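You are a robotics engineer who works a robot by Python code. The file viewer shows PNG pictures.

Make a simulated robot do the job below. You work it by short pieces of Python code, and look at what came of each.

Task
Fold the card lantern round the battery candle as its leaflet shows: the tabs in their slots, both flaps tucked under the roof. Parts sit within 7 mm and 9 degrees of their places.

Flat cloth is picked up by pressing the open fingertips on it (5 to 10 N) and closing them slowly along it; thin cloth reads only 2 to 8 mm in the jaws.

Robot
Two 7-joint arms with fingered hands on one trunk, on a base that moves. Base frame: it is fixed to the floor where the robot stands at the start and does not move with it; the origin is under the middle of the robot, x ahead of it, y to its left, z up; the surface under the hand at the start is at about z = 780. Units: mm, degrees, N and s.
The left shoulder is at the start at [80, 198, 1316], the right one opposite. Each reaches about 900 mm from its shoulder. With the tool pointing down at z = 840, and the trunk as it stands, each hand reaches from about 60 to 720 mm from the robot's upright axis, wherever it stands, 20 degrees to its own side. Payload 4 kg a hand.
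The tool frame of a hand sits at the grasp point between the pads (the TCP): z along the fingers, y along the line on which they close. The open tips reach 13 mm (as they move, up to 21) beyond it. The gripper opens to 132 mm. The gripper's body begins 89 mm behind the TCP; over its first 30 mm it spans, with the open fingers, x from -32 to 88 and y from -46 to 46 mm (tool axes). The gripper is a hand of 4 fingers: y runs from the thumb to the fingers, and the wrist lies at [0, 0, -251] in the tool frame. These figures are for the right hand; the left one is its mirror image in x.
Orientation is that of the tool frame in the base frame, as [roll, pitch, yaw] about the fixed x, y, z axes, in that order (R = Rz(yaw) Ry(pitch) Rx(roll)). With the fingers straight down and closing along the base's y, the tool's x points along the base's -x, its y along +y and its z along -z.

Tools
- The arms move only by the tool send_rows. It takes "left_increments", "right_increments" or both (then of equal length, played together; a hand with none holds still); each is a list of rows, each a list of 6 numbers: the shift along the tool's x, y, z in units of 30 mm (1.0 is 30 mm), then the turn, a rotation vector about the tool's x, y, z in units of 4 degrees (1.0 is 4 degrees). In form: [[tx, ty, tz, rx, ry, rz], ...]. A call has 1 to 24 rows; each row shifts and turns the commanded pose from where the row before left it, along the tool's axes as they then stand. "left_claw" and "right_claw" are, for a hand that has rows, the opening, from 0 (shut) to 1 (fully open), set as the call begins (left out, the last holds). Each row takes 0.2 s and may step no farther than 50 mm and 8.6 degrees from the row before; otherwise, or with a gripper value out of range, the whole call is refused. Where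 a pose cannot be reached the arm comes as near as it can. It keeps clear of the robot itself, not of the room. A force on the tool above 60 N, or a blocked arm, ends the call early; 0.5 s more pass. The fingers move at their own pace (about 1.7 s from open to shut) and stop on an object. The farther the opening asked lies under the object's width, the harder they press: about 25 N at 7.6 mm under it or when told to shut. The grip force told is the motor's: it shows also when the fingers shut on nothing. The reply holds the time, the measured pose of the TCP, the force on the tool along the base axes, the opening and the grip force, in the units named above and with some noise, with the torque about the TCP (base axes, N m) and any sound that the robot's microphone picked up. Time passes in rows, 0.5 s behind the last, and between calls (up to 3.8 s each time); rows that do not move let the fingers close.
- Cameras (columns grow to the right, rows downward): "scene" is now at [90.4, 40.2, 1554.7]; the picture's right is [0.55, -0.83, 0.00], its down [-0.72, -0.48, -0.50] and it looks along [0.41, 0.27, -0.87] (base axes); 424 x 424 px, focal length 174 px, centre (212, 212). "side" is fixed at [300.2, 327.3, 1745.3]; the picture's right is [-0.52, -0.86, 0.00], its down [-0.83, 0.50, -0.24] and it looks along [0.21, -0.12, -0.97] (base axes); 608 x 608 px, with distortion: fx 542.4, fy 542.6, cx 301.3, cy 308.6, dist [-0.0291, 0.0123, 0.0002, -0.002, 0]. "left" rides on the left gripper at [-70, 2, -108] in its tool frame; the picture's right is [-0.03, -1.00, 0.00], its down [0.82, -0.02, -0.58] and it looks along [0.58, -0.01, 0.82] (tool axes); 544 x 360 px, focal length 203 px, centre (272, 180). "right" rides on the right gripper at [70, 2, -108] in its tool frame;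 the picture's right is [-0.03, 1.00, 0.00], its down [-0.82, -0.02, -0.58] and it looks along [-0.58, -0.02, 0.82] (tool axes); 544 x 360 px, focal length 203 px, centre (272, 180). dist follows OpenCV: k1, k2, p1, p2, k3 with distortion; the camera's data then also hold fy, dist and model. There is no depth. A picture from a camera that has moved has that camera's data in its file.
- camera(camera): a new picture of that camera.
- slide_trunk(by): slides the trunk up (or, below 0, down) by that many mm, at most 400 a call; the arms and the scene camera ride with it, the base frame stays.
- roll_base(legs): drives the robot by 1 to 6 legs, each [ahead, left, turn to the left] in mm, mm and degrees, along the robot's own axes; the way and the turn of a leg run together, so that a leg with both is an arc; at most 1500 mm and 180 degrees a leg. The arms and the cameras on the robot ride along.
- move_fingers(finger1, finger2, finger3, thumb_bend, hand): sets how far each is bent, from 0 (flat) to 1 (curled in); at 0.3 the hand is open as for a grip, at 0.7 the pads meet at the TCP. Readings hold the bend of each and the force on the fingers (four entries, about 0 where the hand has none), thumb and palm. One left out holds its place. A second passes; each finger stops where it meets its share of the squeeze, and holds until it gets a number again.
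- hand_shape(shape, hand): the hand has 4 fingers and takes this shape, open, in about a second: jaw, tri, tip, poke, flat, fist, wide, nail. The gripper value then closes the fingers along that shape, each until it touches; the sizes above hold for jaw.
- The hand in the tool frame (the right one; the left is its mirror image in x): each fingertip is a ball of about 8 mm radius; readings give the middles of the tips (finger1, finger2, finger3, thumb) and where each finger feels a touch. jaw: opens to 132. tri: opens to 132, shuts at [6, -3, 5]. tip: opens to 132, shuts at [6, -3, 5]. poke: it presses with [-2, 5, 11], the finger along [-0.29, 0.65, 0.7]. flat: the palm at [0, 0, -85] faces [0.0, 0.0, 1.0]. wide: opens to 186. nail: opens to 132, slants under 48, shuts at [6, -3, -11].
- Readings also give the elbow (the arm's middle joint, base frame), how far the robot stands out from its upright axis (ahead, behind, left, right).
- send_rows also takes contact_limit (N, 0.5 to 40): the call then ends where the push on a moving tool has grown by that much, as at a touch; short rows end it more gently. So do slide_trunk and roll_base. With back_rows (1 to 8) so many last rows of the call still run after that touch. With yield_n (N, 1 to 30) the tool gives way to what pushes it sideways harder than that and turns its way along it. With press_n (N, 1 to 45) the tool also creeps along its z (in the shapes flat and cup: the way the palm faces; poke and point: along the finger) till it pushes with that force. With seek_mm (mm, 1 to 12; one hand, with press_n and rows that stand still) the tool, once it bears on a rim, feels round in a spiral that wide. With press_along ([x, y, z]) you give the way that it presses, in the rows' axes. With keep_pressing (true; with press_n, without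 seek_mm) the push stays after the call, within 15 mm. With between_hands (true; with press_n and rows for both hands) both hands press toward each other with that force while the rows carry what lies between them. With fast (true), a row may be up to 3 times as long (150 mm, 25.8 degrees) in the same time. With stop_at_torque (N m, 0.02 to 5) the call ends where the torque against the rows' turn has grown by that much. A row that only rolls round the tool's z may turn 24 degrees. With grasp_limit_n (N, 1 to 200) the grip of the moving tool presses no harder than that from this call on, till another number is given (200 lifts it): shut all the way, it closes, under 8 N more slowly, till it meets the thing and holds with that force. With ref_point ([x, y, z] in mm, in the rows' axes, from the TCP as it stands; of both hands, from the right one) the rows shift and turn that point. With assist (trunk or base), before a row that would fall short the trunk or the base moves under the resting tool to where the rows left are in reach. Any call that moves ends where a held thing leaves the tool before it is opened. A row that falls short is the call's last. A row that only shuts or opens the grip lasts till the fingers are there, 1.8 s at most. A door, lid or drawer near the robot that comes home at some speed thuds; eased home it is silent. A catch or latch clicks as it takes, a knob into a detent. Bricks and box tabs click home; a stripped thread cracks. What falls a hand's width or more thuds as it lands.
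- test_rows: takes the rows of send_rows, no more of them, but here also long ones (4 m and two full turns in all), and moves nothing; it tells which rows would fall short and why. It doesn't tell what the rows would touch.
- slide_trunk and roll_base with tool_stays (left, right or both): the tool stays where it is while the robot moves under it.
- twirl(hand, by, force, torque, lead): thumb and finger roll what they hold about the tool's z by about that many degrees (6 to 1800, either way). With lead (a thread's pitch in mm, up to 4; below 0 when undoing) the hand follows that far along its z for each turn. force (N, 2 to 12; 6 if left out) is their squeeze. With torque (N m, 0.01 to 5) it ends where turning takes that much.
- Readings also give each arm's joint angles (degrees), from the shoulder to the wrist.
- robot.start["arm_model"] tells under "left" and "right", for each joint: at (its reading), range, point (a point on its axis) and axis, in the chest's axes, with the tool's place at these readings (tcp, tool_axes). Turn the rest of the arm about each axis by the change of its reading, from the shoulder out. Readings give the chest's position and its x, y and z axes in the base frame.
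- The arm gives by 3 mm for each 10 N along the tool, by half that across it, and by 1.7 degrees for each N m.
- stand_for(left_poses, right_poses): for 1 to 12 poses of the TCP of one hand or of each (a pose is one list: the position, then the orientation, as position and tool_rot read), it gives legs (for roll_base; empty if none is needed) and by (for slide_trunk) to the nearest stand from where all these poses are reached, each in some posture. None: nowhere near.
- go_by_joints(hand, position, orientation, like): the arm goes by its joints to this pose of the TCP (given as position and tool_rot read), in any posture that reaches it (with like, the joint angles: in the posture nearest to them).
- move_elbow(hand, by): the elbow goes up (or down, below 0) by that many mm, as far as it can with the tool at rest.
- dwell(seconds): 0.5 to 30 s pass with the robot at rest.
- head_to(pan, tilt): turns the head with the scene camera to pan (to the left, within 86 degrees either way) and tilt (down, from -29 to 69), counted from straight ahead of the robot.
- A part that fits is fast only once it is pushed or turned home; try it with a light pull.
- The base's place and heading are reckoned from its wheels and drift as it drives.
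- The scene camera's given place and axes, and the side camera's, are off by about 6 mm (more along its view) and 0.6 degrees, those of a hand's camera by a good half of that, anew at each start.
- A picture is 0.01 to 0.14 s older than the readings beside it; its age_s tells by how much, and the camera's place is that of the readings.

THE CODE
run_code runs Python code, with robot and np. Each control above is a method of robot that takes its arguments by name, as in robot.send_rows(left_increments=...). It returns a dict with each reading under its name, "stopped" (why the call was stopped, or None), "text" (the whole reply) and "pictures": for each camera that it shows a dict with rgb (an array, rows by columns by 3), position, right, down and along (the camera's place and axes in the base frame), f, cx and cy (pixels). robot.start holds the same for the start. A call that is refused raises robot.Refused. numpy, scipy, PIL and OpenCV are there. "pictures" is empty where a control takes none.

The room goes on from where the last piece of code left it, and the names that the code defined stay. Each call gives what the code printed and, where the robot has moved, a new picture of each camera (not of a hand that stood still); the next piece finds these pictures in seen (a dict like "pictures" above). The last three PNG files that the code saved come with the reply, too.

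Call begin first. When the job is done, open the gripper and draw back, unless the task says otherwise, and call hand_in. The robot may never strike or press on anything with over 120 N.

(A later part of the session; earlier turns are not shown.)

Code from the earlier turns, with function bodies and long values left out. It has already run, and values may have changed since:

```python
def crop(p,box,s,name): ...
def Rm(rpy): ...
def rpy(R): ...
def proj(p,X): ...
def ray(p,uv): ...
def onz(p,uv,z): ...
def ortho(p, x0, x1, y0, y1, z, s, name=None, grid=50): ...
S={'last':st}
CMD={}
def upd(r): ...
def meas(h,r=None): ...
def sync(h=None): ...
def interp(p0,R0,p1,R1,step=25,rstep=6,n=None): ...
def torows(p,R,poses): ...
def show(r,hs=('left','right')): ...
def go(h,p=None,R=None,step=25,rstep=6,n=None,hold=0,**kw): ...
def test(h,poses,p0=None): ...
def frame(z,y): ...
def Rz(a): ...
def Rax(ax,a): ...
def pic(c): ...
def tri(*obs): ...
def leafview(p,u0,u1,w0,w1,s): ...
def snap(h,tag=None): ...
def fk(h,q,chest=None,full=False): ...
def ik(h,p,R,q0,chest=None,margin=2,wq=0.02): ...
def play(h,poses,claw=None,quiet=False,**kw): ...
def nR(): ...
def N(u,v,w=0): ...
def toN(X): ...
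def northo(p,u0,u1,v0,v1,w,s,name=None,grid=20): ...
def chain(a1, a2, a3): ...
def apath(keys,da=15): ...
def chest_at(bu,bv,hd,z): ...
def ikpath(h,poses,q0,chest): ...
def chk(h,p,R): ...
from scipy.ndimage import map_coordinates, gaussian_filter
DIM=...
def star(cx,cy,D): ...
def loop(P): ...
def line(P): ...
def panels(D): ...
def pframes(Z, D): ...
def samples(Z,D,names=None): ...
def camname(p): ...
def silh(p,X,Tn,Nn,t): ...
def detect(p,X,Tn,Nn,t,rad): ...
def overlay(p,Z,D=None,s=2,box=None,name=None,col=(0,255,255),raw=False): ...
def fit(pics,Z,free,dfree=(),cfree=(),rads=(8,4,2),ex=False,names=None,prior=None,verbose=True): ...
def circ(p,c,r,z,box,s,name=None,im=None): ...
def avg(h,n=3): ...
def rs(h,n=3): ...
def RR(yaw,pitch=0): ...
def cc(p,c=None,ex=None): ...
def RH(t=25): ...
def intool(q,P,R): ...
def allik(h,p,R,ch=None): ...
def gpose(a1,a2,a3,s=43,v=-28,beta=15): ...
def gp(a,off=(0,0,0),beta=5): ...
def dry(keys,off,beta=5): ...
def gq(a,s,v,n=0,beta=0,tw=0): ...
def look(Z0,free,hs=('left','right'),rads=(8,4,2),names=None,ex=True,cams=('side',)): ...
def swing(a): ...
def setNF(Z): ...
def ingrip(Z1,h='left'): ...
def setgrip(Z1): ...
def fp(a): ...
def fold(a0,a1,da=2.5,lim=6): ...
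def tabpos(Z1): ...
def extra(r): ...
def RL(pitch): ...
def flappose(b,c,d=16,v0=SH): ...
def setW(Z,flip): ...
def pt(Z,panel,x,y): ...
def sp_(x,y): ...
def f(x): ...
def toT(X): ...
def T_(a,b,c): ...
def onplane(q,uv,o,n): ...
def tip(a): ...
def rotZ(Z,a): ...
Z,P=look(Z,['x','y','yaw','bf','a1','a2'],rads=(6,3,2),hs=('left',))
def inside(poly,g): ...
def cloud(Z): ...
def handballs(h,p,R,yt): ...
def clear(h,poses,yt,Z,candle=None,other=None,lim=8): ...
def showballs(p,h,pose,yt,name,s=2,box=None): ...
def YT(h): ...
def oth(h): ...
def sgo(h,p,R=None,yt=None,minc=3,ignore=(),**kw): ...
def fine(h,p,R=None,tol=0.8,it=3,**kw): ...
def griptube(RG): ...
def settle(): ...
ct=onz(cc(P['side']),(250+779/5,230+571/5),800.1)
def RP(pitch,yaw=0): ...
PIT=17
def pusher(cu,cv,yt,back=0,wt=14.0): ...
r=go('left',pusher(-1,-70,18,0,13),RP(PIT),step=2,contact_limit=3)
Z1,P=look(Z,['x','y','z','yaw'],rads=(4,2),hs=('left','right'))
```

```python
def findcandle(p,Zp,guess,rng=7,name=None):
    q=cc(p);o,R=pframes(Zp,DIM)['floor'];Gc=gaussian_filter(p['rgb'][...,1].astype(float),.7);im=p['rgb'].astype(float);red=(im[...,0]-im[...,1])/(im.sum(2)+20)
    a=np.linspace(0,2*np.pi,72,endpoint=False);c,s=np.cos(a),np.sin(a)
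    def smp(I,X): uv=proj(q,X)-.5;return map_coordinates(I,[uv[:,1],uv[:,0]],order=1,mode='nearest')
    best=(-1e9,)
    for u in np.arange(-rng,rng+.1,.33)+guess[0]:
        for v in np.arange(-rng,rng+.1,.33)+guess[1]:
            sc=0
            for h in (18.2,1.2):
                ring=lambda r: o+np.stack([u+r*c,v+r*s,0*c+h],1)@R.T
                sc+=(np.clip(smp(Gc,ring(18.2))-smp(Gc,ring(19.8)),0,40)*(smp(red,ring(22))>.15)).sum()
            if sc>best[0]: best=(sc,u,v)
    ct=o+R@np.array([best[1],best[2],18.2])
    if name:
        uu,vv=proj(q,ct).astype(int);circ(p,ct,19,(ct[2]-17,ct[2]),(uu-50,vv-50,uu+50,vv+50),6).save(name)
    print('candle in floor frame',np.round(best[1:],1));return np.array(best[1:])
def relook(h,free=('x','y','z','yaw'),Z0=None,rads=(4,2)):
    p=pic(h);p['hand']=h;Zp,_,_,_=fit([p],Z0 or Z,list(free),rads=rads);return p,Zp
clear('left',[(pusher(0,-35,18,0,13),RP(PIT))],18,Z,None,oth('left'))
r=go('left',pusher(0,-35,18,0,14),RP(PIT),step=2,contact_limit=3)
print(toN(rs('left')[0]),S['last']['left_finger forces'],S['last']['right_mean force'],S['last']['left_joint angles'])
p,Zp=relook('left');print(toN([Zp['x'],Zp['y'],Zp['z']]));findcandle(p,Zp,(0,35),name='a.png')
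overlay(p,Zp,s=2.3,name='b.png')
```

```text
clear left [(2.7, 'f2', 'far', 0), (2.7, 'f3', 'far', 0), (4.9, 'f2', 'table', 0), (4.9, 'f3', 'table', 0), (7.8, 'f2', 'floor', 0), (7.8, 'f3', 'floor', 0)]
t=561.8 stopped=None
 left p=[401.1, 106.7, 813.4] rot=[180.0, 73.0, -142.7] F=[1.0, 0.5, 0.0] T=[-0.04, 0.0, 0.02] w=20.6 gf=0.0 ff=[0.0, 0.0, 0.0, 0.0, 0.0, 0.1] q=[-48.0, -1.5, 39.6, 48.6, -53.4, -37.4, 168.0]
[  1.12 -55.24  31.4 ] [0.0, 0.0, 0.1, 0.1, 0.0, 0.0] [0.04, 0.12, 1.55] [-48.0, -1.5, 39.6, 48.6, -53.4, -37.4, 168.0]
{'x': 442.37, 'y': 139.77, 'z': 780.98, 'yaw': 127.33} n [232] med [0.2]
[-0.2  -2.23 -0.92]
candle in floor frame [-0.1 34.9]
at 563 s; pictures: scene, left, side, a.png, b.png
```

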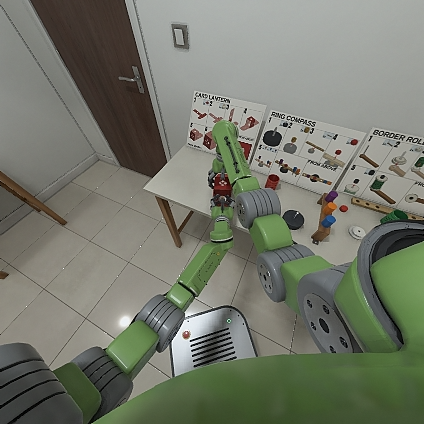

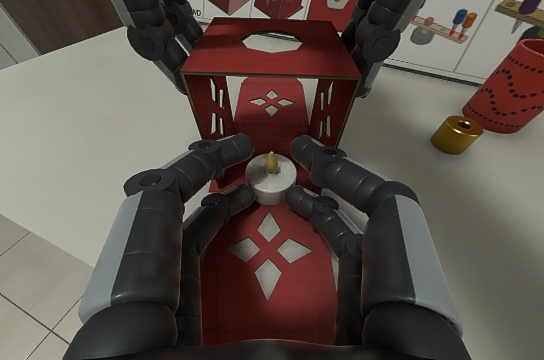

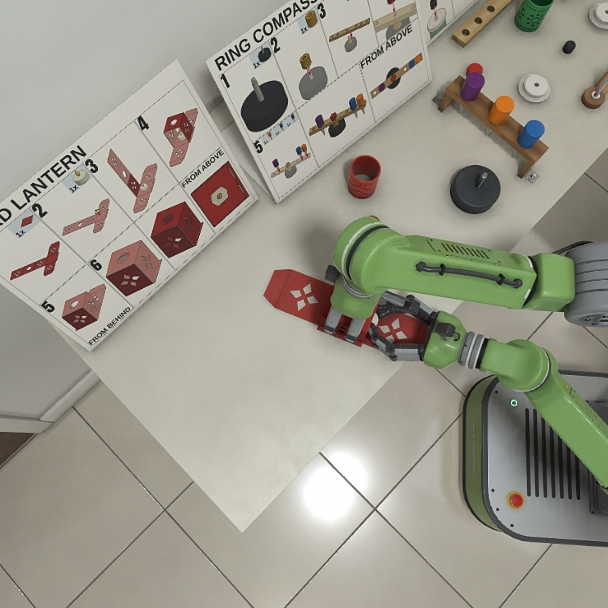

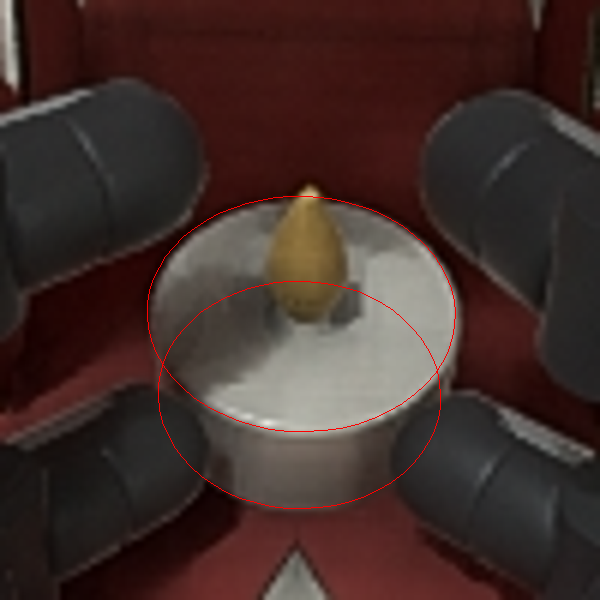

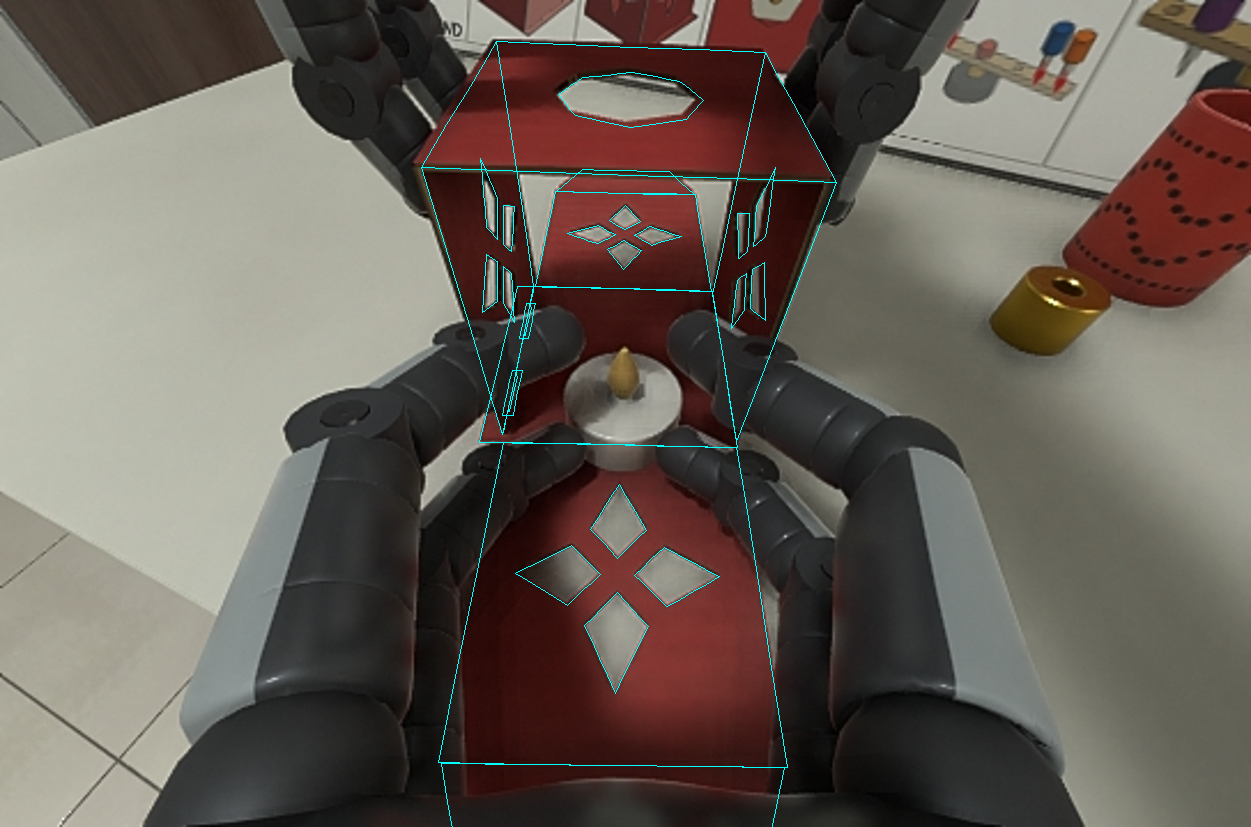

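```python
go('left',pusher(0,-35,18,10,13.5),RP(PIT),step=3)
go('left',claw=0.025,hold=5);print(YT('left'));yt=YT('left')
r=go('left',pusher(0,-8,yt,0,13.5),RP(PIT),step=1.8,contact_limit=3)
print(toN(rs('left')[0]),S['last']['left_finger forces'],S['last']['right_mean force'],S['last']['left_joint angles'])
p,Zp=relook('left');print(toN([Zp['x'],Zp['y'],Zp['z']]));c=findcandle(p,Zp,(0,8),name='a.png')
overlay(p,Zp,s=2.3,name='b.png')
```

```text
t=564.4 stopped=None
 left p=[392.3, 101.8, 816.4] rot=[179.9, 73.0, -142.8] F=[-0.3, -0.8, -0.1] T=[0.02, -0.01, 0.0] w=20.6 gf=0.1 ff=[0.0, 0.0, 0.0, 0.0, 0.0, 0.0] q=[-48.5, -4.0, 41.0, 50.4, -52.6, -38.2, 167.5]
t=566.4 stopped=None
 left p=[392.5, 102.1, 816.4] rot=[179.9, 73.0, -142.8] F=[-0.8, 0.0, 0.0] T=[0.01, 0.0, 0.01] w=3.4 gf=0.1 ff=[0.0, 0.1, 0.1, 0.0, 0.0, 0.0] q=[-48.5, -4.0, 40.9, 50.4, -52.6, -38.2, 167.5]
9.825000000000001
t=570.5 stopped=None
 left p=[419.0, 123.2, 814.7] rot=[180.0, 73.0, -142.7] F=[0.5, -0.7, 0.7] T=[0.01, -0.01, -0.04] w=3.4 gf=0.1 ff=[0.0, 0.1, 0.0, 0.1, 0.1, 0.0] q=[-46.5, 4.0, 36.2, 45.5, -54.5, -35.3, 167.9]
[ -1.62 -30.95  32.93] [0.5, 0.0, 0.1, 0.0, 0.0, 0.1] [-0.43, 0.24, 1.17] [-46.4, 3.9, 36.3, 45.5, -54.5, -35.3, 167.8]
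{'x': 442.63, 'y': 138.49, 'z': 780.46, 'yaw': 127.24} n [180] med [0.25]
[ 0.98 -2.8  -1.44]
candle in floor frame [ 0.6 13.2]
at 572 s; pictures: scene, left, side, a.png, b.png
```

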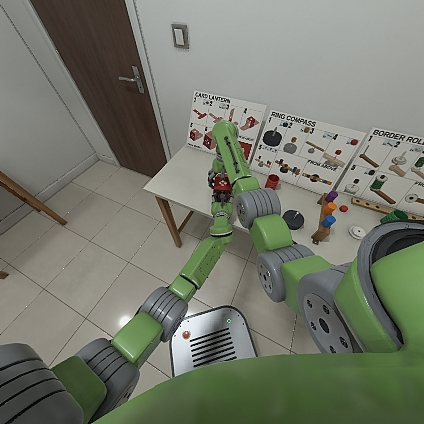

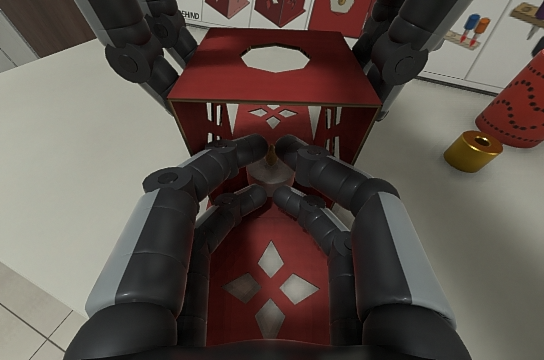

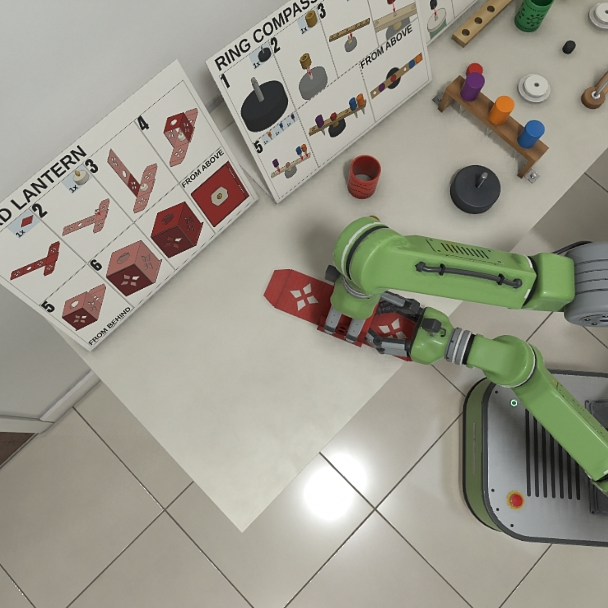

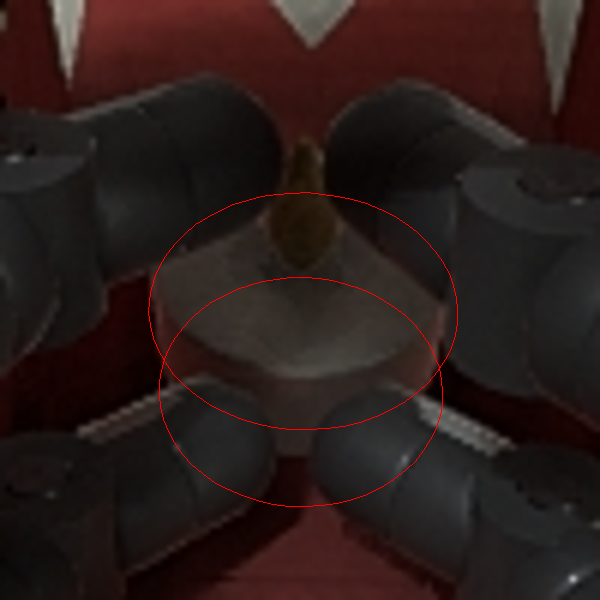

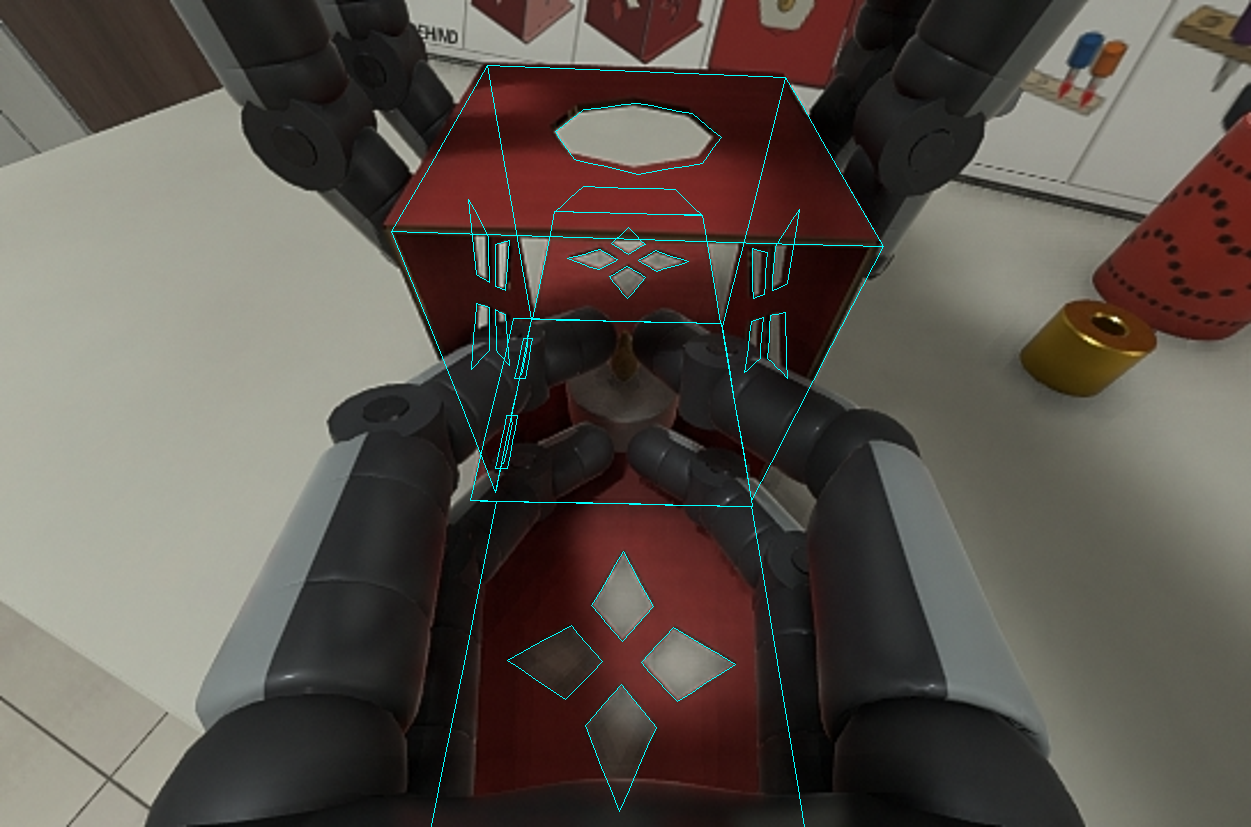

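```python
r=go('left',CMD['left'][0]+nR()@np.array([1.8,4.0,0]),n=4,contact_limit=3)
print(toN(rs('left')[0]),S['last']['left_finger forces'])
r=go('left',N(0,-85,36),step=4,contact_limit=3)
go('left',claw=0.3,hold=5);rs('left')
p,Zp=relook('left');print(toN([Zp['x'],Zp['y'],Zp['z']]));c=findcandle(p,Zp,(0,0),name='a.png')
overlay(p,Zp,s=2.3,name='b.png')
```

```text
t=573.1 stopped=None
 left p=[423.1, 123.0, 814.7] rot=[179.9, 73.0, -142.8] F=[-0.4, -1.1, -0.3] T=[-0.01, 0.0, -0.02] w=3.8 gf=0.0 ff=[0.4, 0.0, 0.0, 0.1, 0.0, 0.1] q=[-46.4, 5.5, 35.3, 44.7, -55.0, -35.1, 168.3]
[  1.42 -27.89  32.6 ] [0.3, 0.1, 0.0, 0.0, 0.1, 0.1]
t=578.0 stopped=None
 left p=[376.4, 88.4, 819.1] rot=[180.0, 73.0, -142.8] F=[-1.3, 1.4, 0.0] T=[0.03, 0.01, 0.01] w=3.8 gf=0.1 ff=[0.0, 0.0, 0.0, 0.0, 0.0, 0.0] q=[-50.1, -8.3, 42.2, 55.2, -50.7, -40.8, 166.8]
t=580.0 stopped=None
 left p=[376.7, 88.5, 819.1] rot=[179.9, 73.0, -142.8] F=[-0.3, -0.3, 0.3] T=[-0.01, 0.0, 0.01] w=39.4 gf=0.1 ff=[0.0, 0.0, 0.1, 0.1, 0.0, 0.1] q=[-50.0, -8.3, 42.1, 55.2, -50.8, -40.8, 166.9]
{'x': 443.51, 'y': 138.96, 'z': 780.77, 'yaw': 127.31} n [279] med [0.23]
[ 1.14 -1.81 -1.13]
candle in floor frame [-1.1  0.9]
at 582 s; pictures: scene, left, side, a.png, b.png
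```

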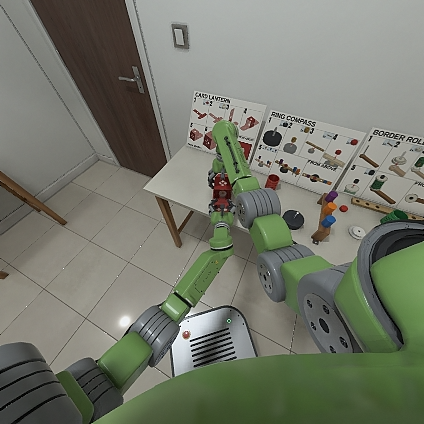

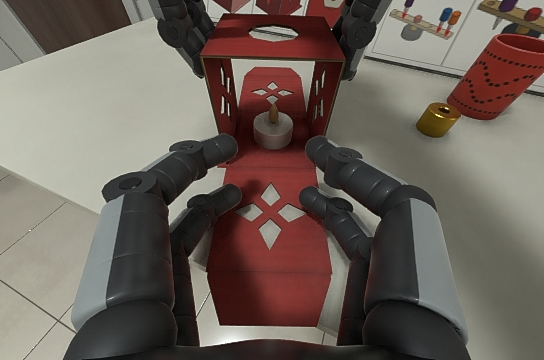

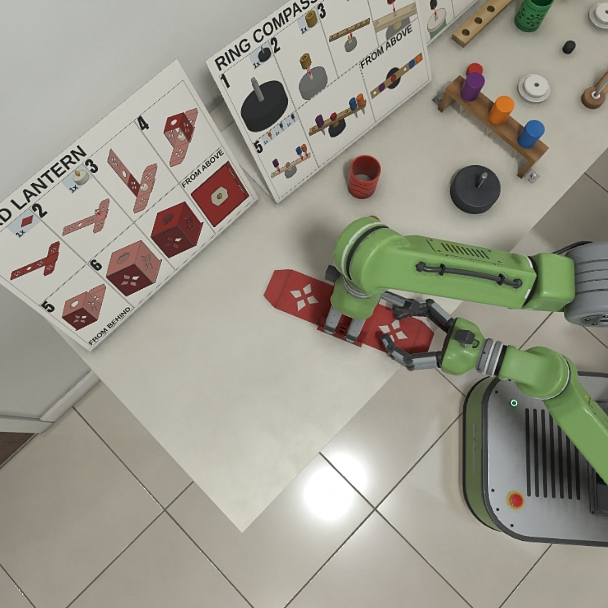

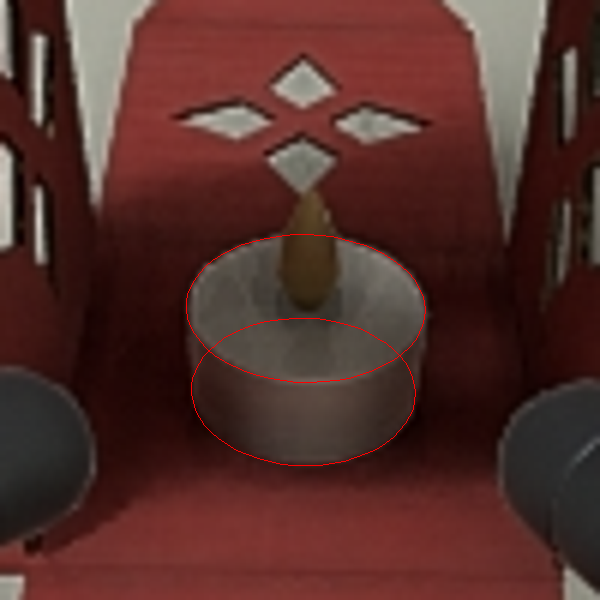

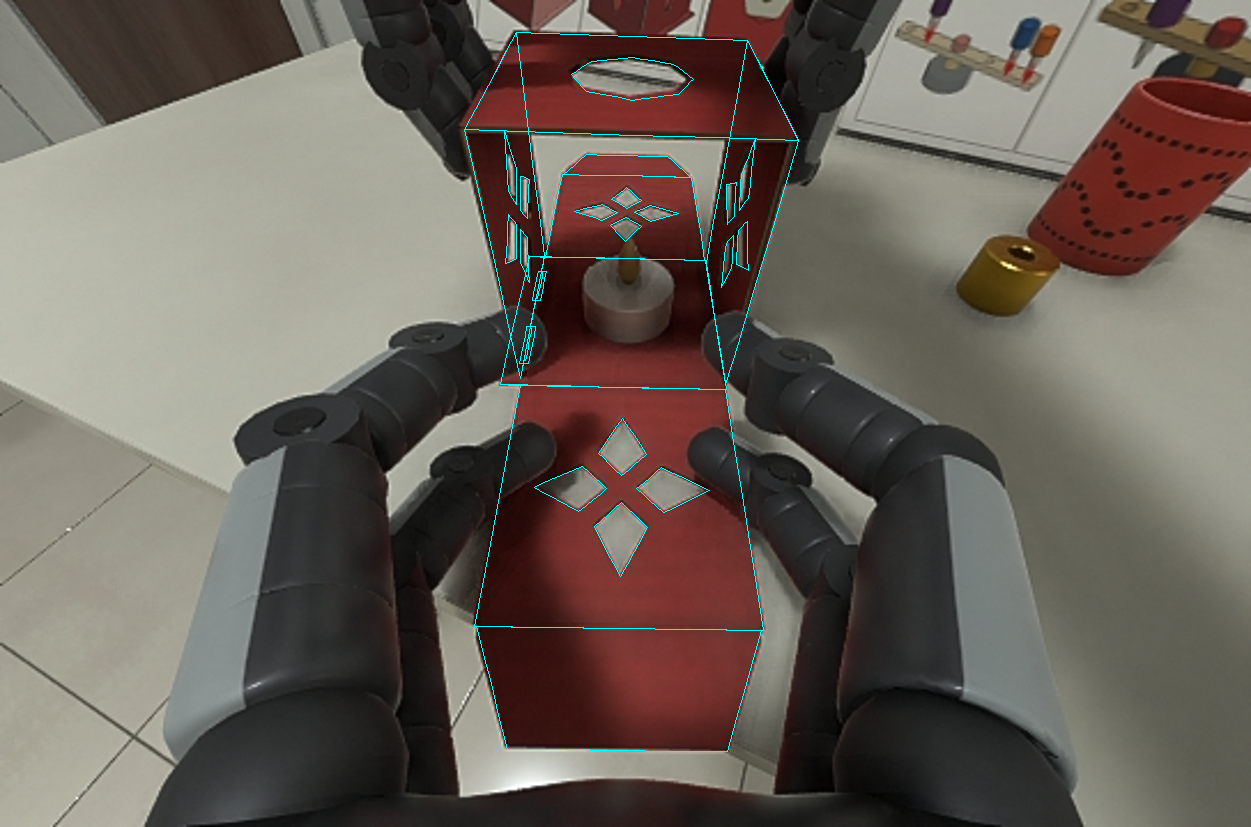

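```python
CAND=N(1,-1,1.2)
sgo('left',N(-20,-170,80),step=8,minc=2)
sgo('left',N(-60,-190,100),RL(25),step=10,rstep=5,claw=0.2,yt=21)
rs('right')
def carry(d,dyaw=0,step=2.5,lift=3):
    p0,Q0=CMD['right'];go('right',p0+[0,0,lift],n=3,quiet=True)
    tgt=p0+np.array(d)+[0,0,lift];n=int(max(np.linalg.norm(d)/step,abs(dyaw)/2.5,1))+1
    r=play('right',[(p0+[0,0,lift]+np.array(d)*k,Rz(dyaw*k)@Q0) for k in np.arange(1,n+1)/n],contact_limit=4)
    if r['stopped'] or r.get('short'): raise RuntimeError('stopped')
    pm,_=rs('right',2);go('right',np.r_[pm[:2],p0[2]+0.8],n=3,hold=1,quiet=True);settle()
    Z.update(x=Z['x']+d[0],y=Z['y']+d[1],yaw=Z['yaw']+dyaw)
carry(nR()@np.array([0,-16,0]))
setW(Z,True);CAND=N(1,-1,1.2)
go('right',claw=0.85,hold=8);rs('right')
sgo('right',CMD['right'][0]+[0,0,60],step=8)
Z1,P=look(Z,['x','y','yaw'],rads=(6,3,2),hs=('right',));Z.update(Z1);setW(Z,True);CAND=N(1,-1,1.2)
sgo('right',N(190,10,170),frame([0,0,-1],nR()@[0,-1,0]),step=15,rstep=5)
print(toT(N(0,0,0)),toT(N(18,-148.6,0)),toT(N(-18,-148.6,0)))
```

```text
clear left []
t=584.5 stopped=None
 left p=[296.0, 55.5, 860.2] rot=[-180.0, 73.0, -142.7] F=[-0.3, -0.4, 0.1] T=[0.03, -0.01, 0.01] w=39.4 gf=0.2 ff=[0.1, 0.0, 0.0, 0.0, 0.0, 0.0] q=[-54.7, -30.1, 53.0, 72.8, -44.3, -49.5, 164.0]
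clear left []
clear left []
t=588.8 stopped=None
 left p=[256.7, 74.3, 880.1] rot=[115.1, -0.2, 127.2] F=[-0.4, 0.3, -0.3] T=[0.02, -0.02, 0.03] w=26.8 gf=0.0 ff=[0.0, 0.0, 0.1, 0.0, 0.0, 0.1] q=[-49.4, -47.6, 75.3, 69.1, -29.1, -51.1, 60.9]
t=593.0 stopped=None
 right p=[429.6, 132.8, 866.4] rot=[-179.7, -0.3, -143.2] F=[0.5, 0.2, 0.4] T=[0.01, 0.02, 0.0] w=78.5 gf=6.3 ff=[4.5, 4.5, 6.5, 0.0, 2.3, 0.0] q=[0.8, 27.5, 50.4, 25.6, 47.1, -130.5, -24.7]
settled [429.2, 133.4, 864.4] [-0.53, -0.23, 1.72]
t=607.5 stopped=None
 right p=[428.9, 133.7, 862.5] rot=[-179.7, -0.3, -143.2] F=[0.3, 0.8, 0.2] T=[-0.04, -0.01, -0.02] w=111.9 gf=0.0 ff=[0.0, 0.0, 0.1, 0.0, 0.0, 0.0] q=[0.8, 27.7, 49.7, 25.8, 46.7, -129.9, -25.2]
clear right [(6.6, 'th', 'back', 0), (6.6, 'th', 'roof', 0), (6.8, 'f3', 'back', 0), (6.8, 'f3', 'roof', 0)]
t=611.1 stopped=None
 right p=[427.1, 135.3, 924.5] rot=[-179.7, -0.3, -143.2] F=[-1.1, 0.2, -0.4] T=[0.01, -0.01, 0.02] w=111.9 gf=0.0 ff=[0.0, 0.0, 0.0, 0.0, 0.0, 0.1] q=[0.7, 29.7, 57.3, 20.5, 51.9, -137.5, -19.8]
{'x': 431.12, 'y': 130.96, 'yaw': 127.38} n [258, 156] med [0.18, 0.21]
clear right []
t=615.8 stopped=None
 right p=[555.0, -14.6, 952.5] rot=[-179.8, 0.2, -52.5] F=[0.1, 0.3, -0.2] T=[0.0, 0.0, -0.01] w=111.9 gf=0.1 ff=[0.0, 0.1, 0.1, 0.0, 0.1, 0.0] q=[21.3, 26.3, 58.5, 28.7, 61.6, -149.5, -121.7]
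[-21.36 120.57   1.2 ] [51.87 -9.97  1.2 ] [ 18.58 -23.68   1.2 ]
at 616 s; pictures: scene, right, left, side
```

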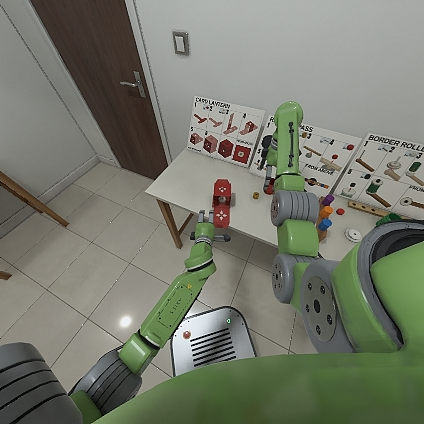

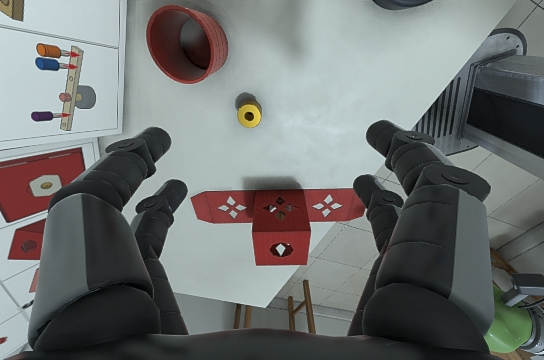

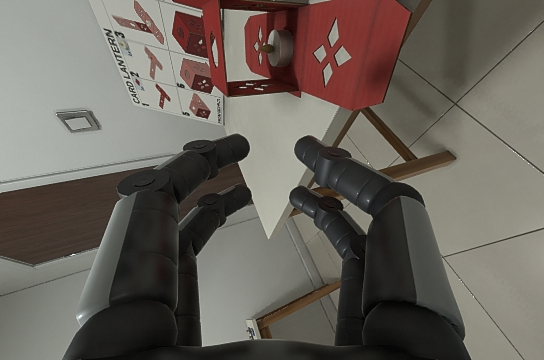

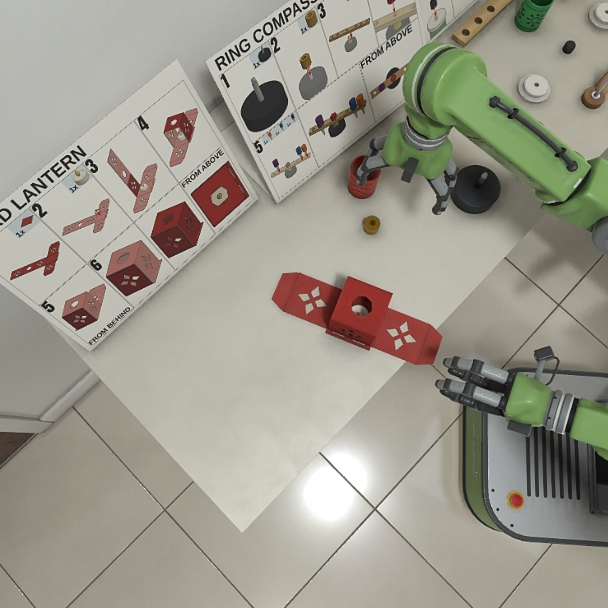

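```python
WK={'b':'bf','c':'cf','wall':'far','flap':'farflap'}
HS=87.6
def flappose(c,d=18,u=-6,lift=0,out=0):
    t=np.radians(c);q=np.array([-DIM['fv']-HS,lift])+(d+5+out)*np.array([-np.cos(t),np.sin(t)]);return N(u,q[0],q[1]),RL(c)
def ZW(b,c): return dict(Z,**{WK['b']:b,WK['c']:c})
rs('left')
Z1,P=look(Z,['x','y','z','yaw'],rads=(4,2),hs=('left',));print(toN([Z1['x'],Z1['y'],Z1['z']]))
clear('left',interp(*CMD['left'],*flappose(0,out=45),8,4),21,Z,CAND,oth('left'))
clear('left',[flappose(0,out=o) for o in (45,30,15,0)],19,Z,CAND,oth('left'),lim=10)
for c in (20,60,90,105): clear('left',[flappose(c,lift=3)],10.4,ZW(2,c-2),CAND,oth('left'),lim=12)
test('left',[flappose(0,out=45),flappose(0)]+[flappose(c,lift=3) for c in range(8,109,10)])
```

```text
{'x': 430.0, 'y': 131.16, 'z': 780.4, 'yaw': 127.37} n [321, 247] med [0.19, 0.22]
[-0.84 -0.77 -1.5 ]
clear left []
clear left [(2.8, 'th', 'table', 3), (7.2, 'f3', 'farflap', 3), (7.2, 'th', 'farflap', 3), (9.8, 'f1', 'farflap', 3), (9.8, 'f2', 'farflap', 3)]
clear left [(-0.1, 'f1', 'farflap', 0), (-0.1, 'f2', 'farflap', 0), (-0.1, 'f3', 'farflap', 0), (-0.1, 'th', 'farflap', 0), (5.1, 'th', 'table', 0), (10.1, 'f2', 'far', 0), (10.2, 'f1', 'far', 0), (10.2, 'f3', 'far', 0), (10.2, 'th', 'far', 0)]
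clear left [(-0.2, 'f3', 'farflap', 0), (-0.2, 'th', 'farflap', 0), (0.0, 'f1', 'farflap', 0), (0.0, 'f2', 'farflap', 0), (9.7, 'th', 'table', 0), (10.1, 'f3', 'far', 0), (10.1, 'th', 'far', 0), (10.2, 'f1', 'far', 0), (10.2, 'f2', 'far', 0)]
clear left [(-0.2, 'f3', 'farflap', 0), (-0.2, 'th', 'farflap', 0), (0.1, 'f1', 'farflap', 0), (0.1, 'f2', 'farflap', 0), (7.8, 'f1', 'far', 0), (7.8, 'f2', 'far', 0), (10.2, 'f3', 'far', 0), (10.2, 'th', 'far', 0)]
clear left [(-0.2, 'f3', 'farflap', 0), (-0.2, 'th', 'farflap', 0), (0.1, 'f1', 'farflap', 0), (0.1, 'f2', 'farflap', 0), (4.6, 'f1', 'far', 0), (4.6, 'f2', 'far', 0), (9.6, 'f1', 'table', 0), (9.6, 'f2', 'table', 0), (10.2, 'f3', 'far', 0), (10.2, 'th', 'far', 0)]
left hand would fall short: row 13 (row 13: the arm is stretched; short by 3.0 mm and 5.0 degrees; the last pose is in reach with the trunk moved by -100.0 mm; with assist the robot looks for a place from which the rows are in reach)
left fingertips at the last pose, as now bent (base frame): [[354.0, 58.0, 796.0], [332.0, 86.0, 796.0], [301.0, 62.0, 809.0], [323.0, 33.0, 809.0]]
at 617 s; pictures: scene, side
```

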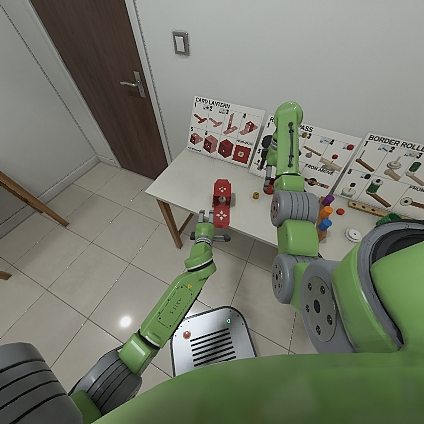

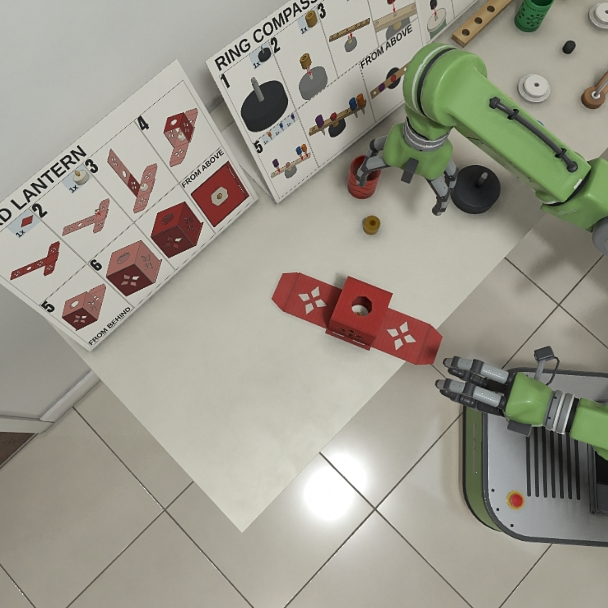

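```python
Z1,P=look(Z,['x','y','yaw'],hs=('left','right'))
print(Z1)
overlay(P['left'],Z1,s=2,name='a.png');overlay(P['right'],Z1,s=2,name='b.png');overlay(P['side'],Z1,s=1.5,name='c.png')
```

```text
{'x': 430.14, 'y': 131.28, 'yaw': 127.36} n [322, 248, 286] med [0.18, 0.24, 0.21]
{'x': np.float64(430.1436467574942), 'y': np.float64(131.279133609989), 'z': 781.9, 'yaw': np.float64(127.3613237338959), 'a1': np.float64(89.48513364975746), 'a2': np.float64(90.09850639894533), 'a3': 90, 'bf': np.float64(-0.6849250666702578), 'cf': 0, 'bn': 0, 'cn': 0.0, 'rx': 0, 'ry': 0}
at 617 s; pictures: a.png, b.png, c.png
```

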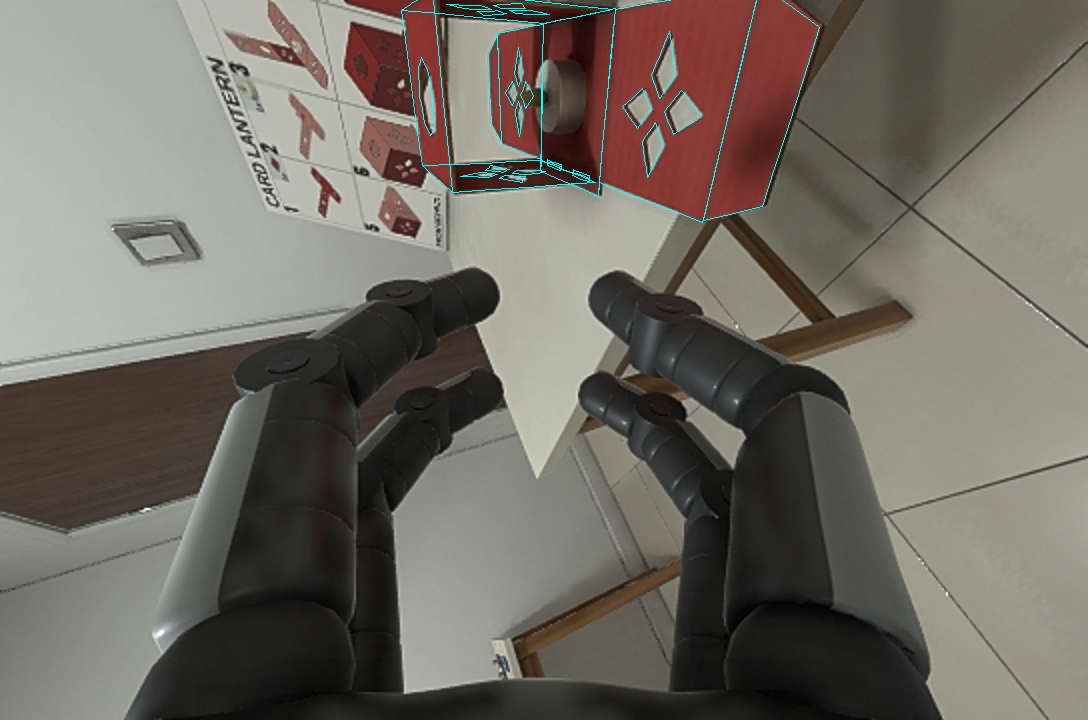

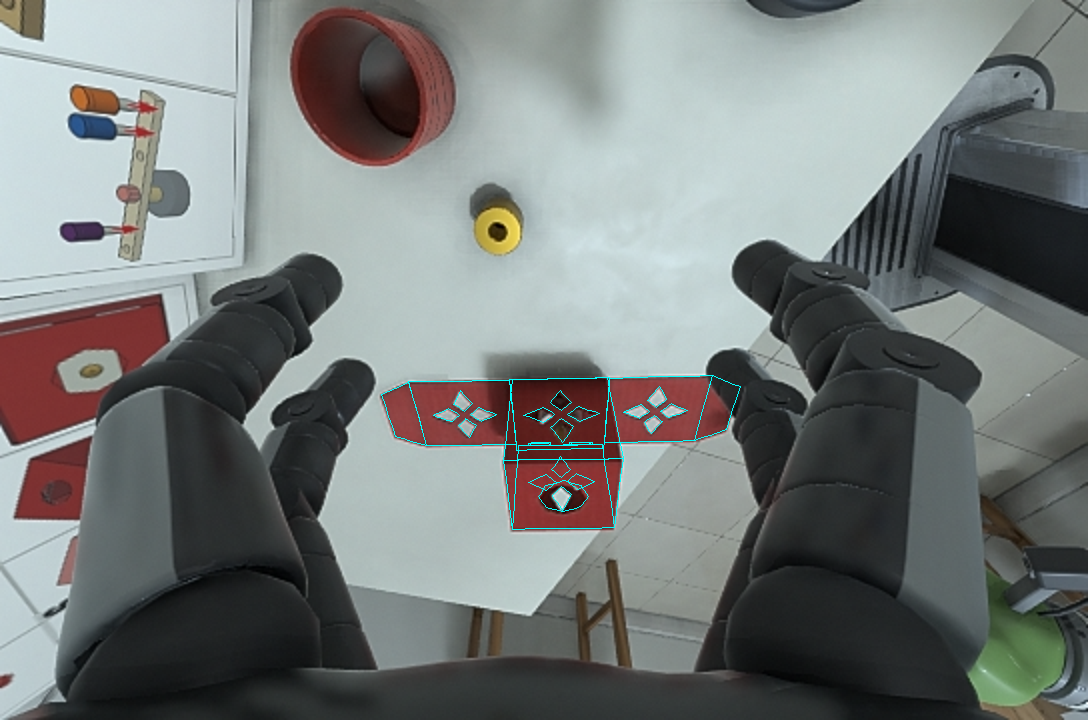

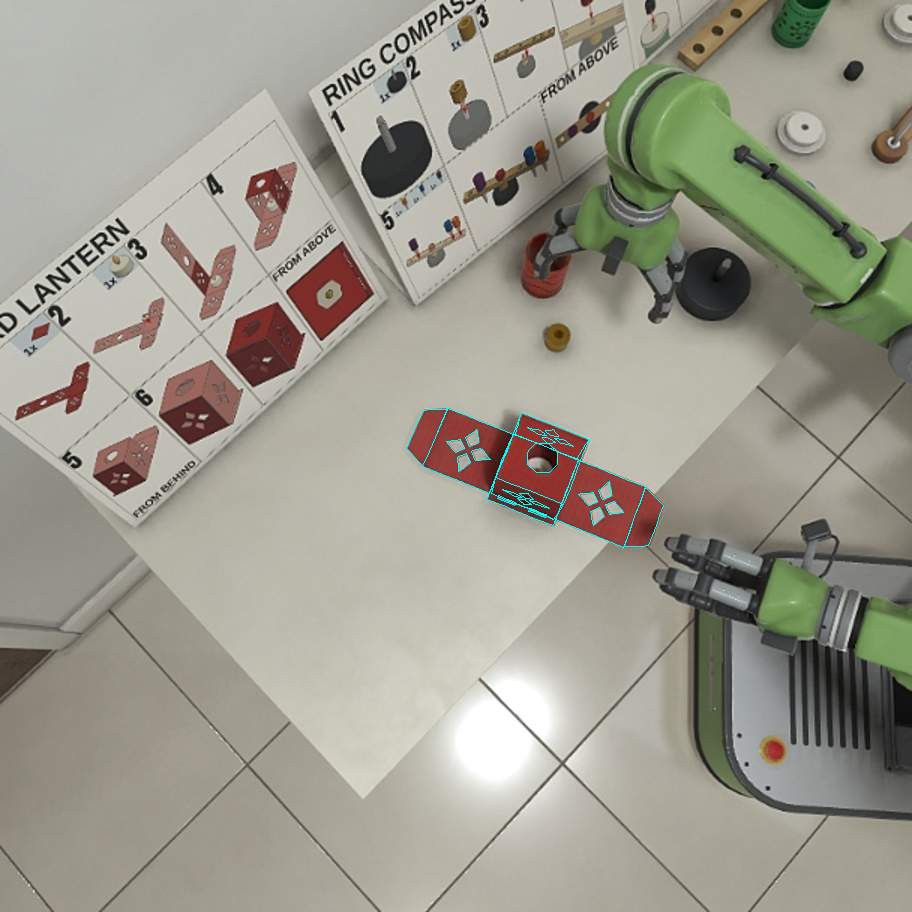

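```python
Z.update(x=430.5,y=131.2,yaw=127.37);setW(Z,True)
CAND=N(1.1,-0.9,1.2)
print(CAND)
rs('left');rs('right')
r=upd(robot.slide_trunk(by=-60,tool_stays='both'));show(r);print(extra(r))
rs('left');rs('right')
p,R=flappose(0,out=60)
sgo('left',p+[0,0,40],RL(5),claw=0.17,step=15)
p,R=flappose(0,out=35)
sgo('left',p,R,step=10,contact_limit=4)
fine('left',p,R)
pl,Zl=relook('left');overlay(pl,Zl,s=2,name='a.png')
print(toN([Zl['x'],Zl['y'],Zl['z']]),S['last']['left_fingertips'])
```

```text
[430.45 129.78 783.1 ]
t=622.9 stopped=None
 left p=[257.2, 73.2, 881.3] rot=[115.1, -0.1, 127.2] F=[0.0, -0.4, -0.3] T=[-0.07, -0.01, 0.0] w=26.8 gf=0.2 ff=[0.1, 0.0, 0.0, 0.1, 0.0, 0.1] q=[-49.4, -44.9, 70.8, 75.1, -25.2, -54.8, 58.2]
 right p=[553.2, -15.3, 952.5] rot=[-179.8, 0.2, -52.5] F=[-0.3, 0.2, -0.1] T=[-0.01, 0.03, 0.02] w=111.9 gf=0.0 ff=[0.1, 0.0, 0.1, 0.0, 0.0, 0.0] q=[21.2, 28.2, 61.4, 25.9, 65.9, -154.5, -117.4]
['right hand out of reach, approached as far as the arm can: row 1', 'stops so far: 1']
clear left []
t=627.5 stopped=None
 left p=[255.5, 6.2, 822.0] rot=[95.0, -0.3, 127.2] F=[0.5, 0.5, -0.8] T=[0.0, -0.02, 0.04] w=21.6 gf=0.0 ff=[0.0, 0.0, 0.0, 0.0, 0.0, 0.0] q=[-65.6, -30.5, 40.6, 73.1, -75.2, -54.8, 109.1]
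clear left []
t=629.9 stopped=None
 left p=[275.4, 22.6, 782.3] rot=[90.0, -0.1, 127.3] F=[-0.2, -0.4, -0.4] T=[-0.01, -0.02, 0.02] w=21.6 gf=0.1 ff=[0.1, 0.0, 0.1, 0.0, 0.1, 0.0] q=[-62.2, -18.4, 28.5, 63.9, -91.9, -53.9, 126.9]
fine left [ 0.4  0.6 -0.3]
{'x': 430.88, 'y': 131.07, 'z': 781.89, 'yaw': 127.65} n [143] med [0.31]
[ 0.33  0.23 -0.01] [[-17.5, 19.4, 5.3], [19.0, 19.0, 4.6], [17.7, -19.3, 4.3], [-18.8, -19.0, 5.3]]
at 634 s; pictures: scene, left, side, a.png
```

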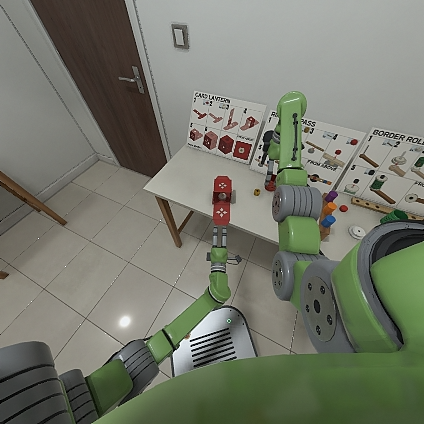

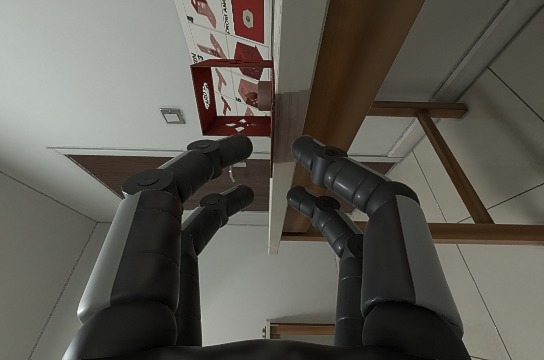

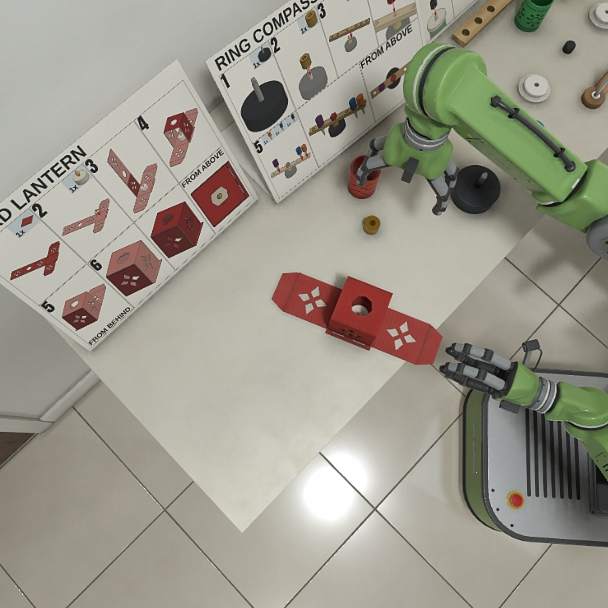

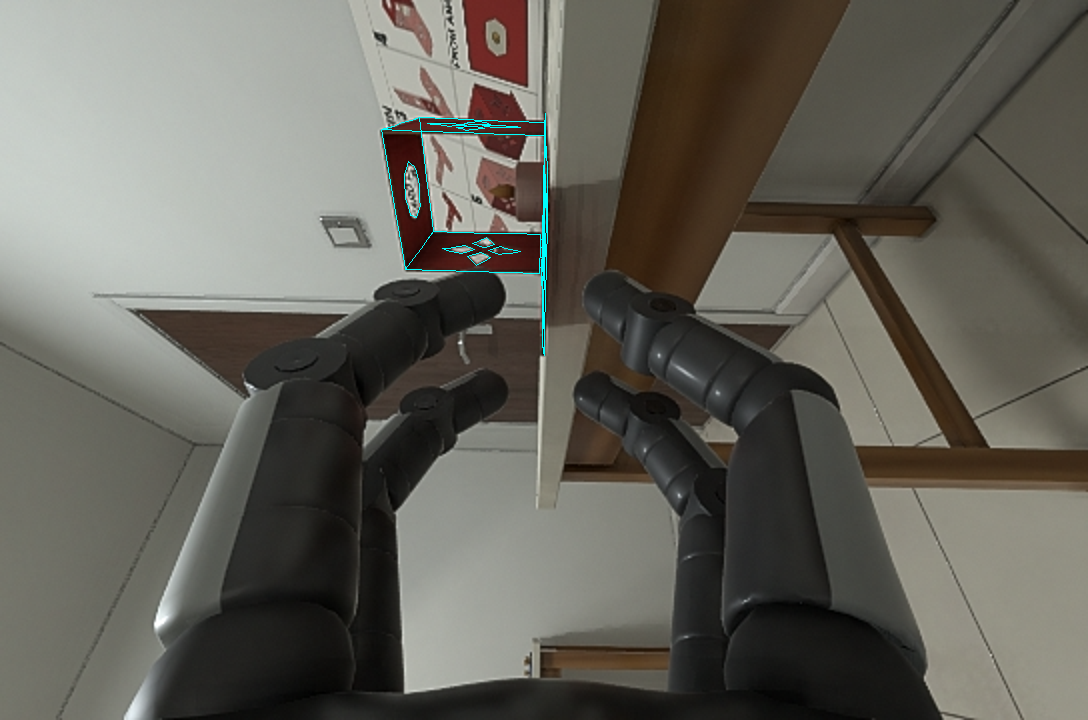

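```python
print([l for l in S['last']['text'].split('\n') if 'chest' in l or 'trunk' in l])
p,R=flappose(0,lift=1)
sgo('left',p,R,step=5,contact_limit=3,minc=2)
fine('left',p,R)
ps=[flappose(c,lift=3) for c in np.arange(5,111,5)]
test('left',ps)
pl=pic('left');pl['hand']='left';overlay(pl,Z,s=3,box=(160,40,400,260),name='a.png')
```

```text
['trunk travel left (down, up): [-629.0, 211.0]', 'chest position: [-98.0, -272.9, 1219.9]', 'chest axes: [[0.565, 0.8251, -0.002], [-0.8251, 0.565, 0.0011], [0.0021, 0.001, 1.0]]']
clear left [(3.4, 'th', 'table', 4), (6.2, 'f3', 'farflap', 4), (6.2, 'th', 'farflap', 4)]
t=635.6 stopped=None
 left p=[304.1, 42.8, 783.6] rot=[90.0, -0.1, 127.3] F=[0.4, -0.4, -0.2] T=[0.0, 0.02, 0.0] w=21.6 gf=0.0 ff=[0.0, 0.1, 0.1, 0.0, 0.0, 0.1] q=[-57.9, -13.1, 26.9, 60.5, -95.4, -49.1, 126.7]
fine left [0.3 0.9 0.2]
left hand would fall short: row 22 (row 22: the arm is stretched; short by 3.0 mm and 5.0 degrees; the last pose is in reach with the trunk moved by -150.0 mm; with assist the robot looks for a place from which the rows are in reach)
left fingertips at the last pose, as now bent (base frame): [[353.0, 57.0, 794.0], [331.0, 85.0, 794.0], [302.0, 64.0, 807.0], [325.0, 34.0, 807.0]]
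at 642 s; pictures: scene, left, side, a.png
```

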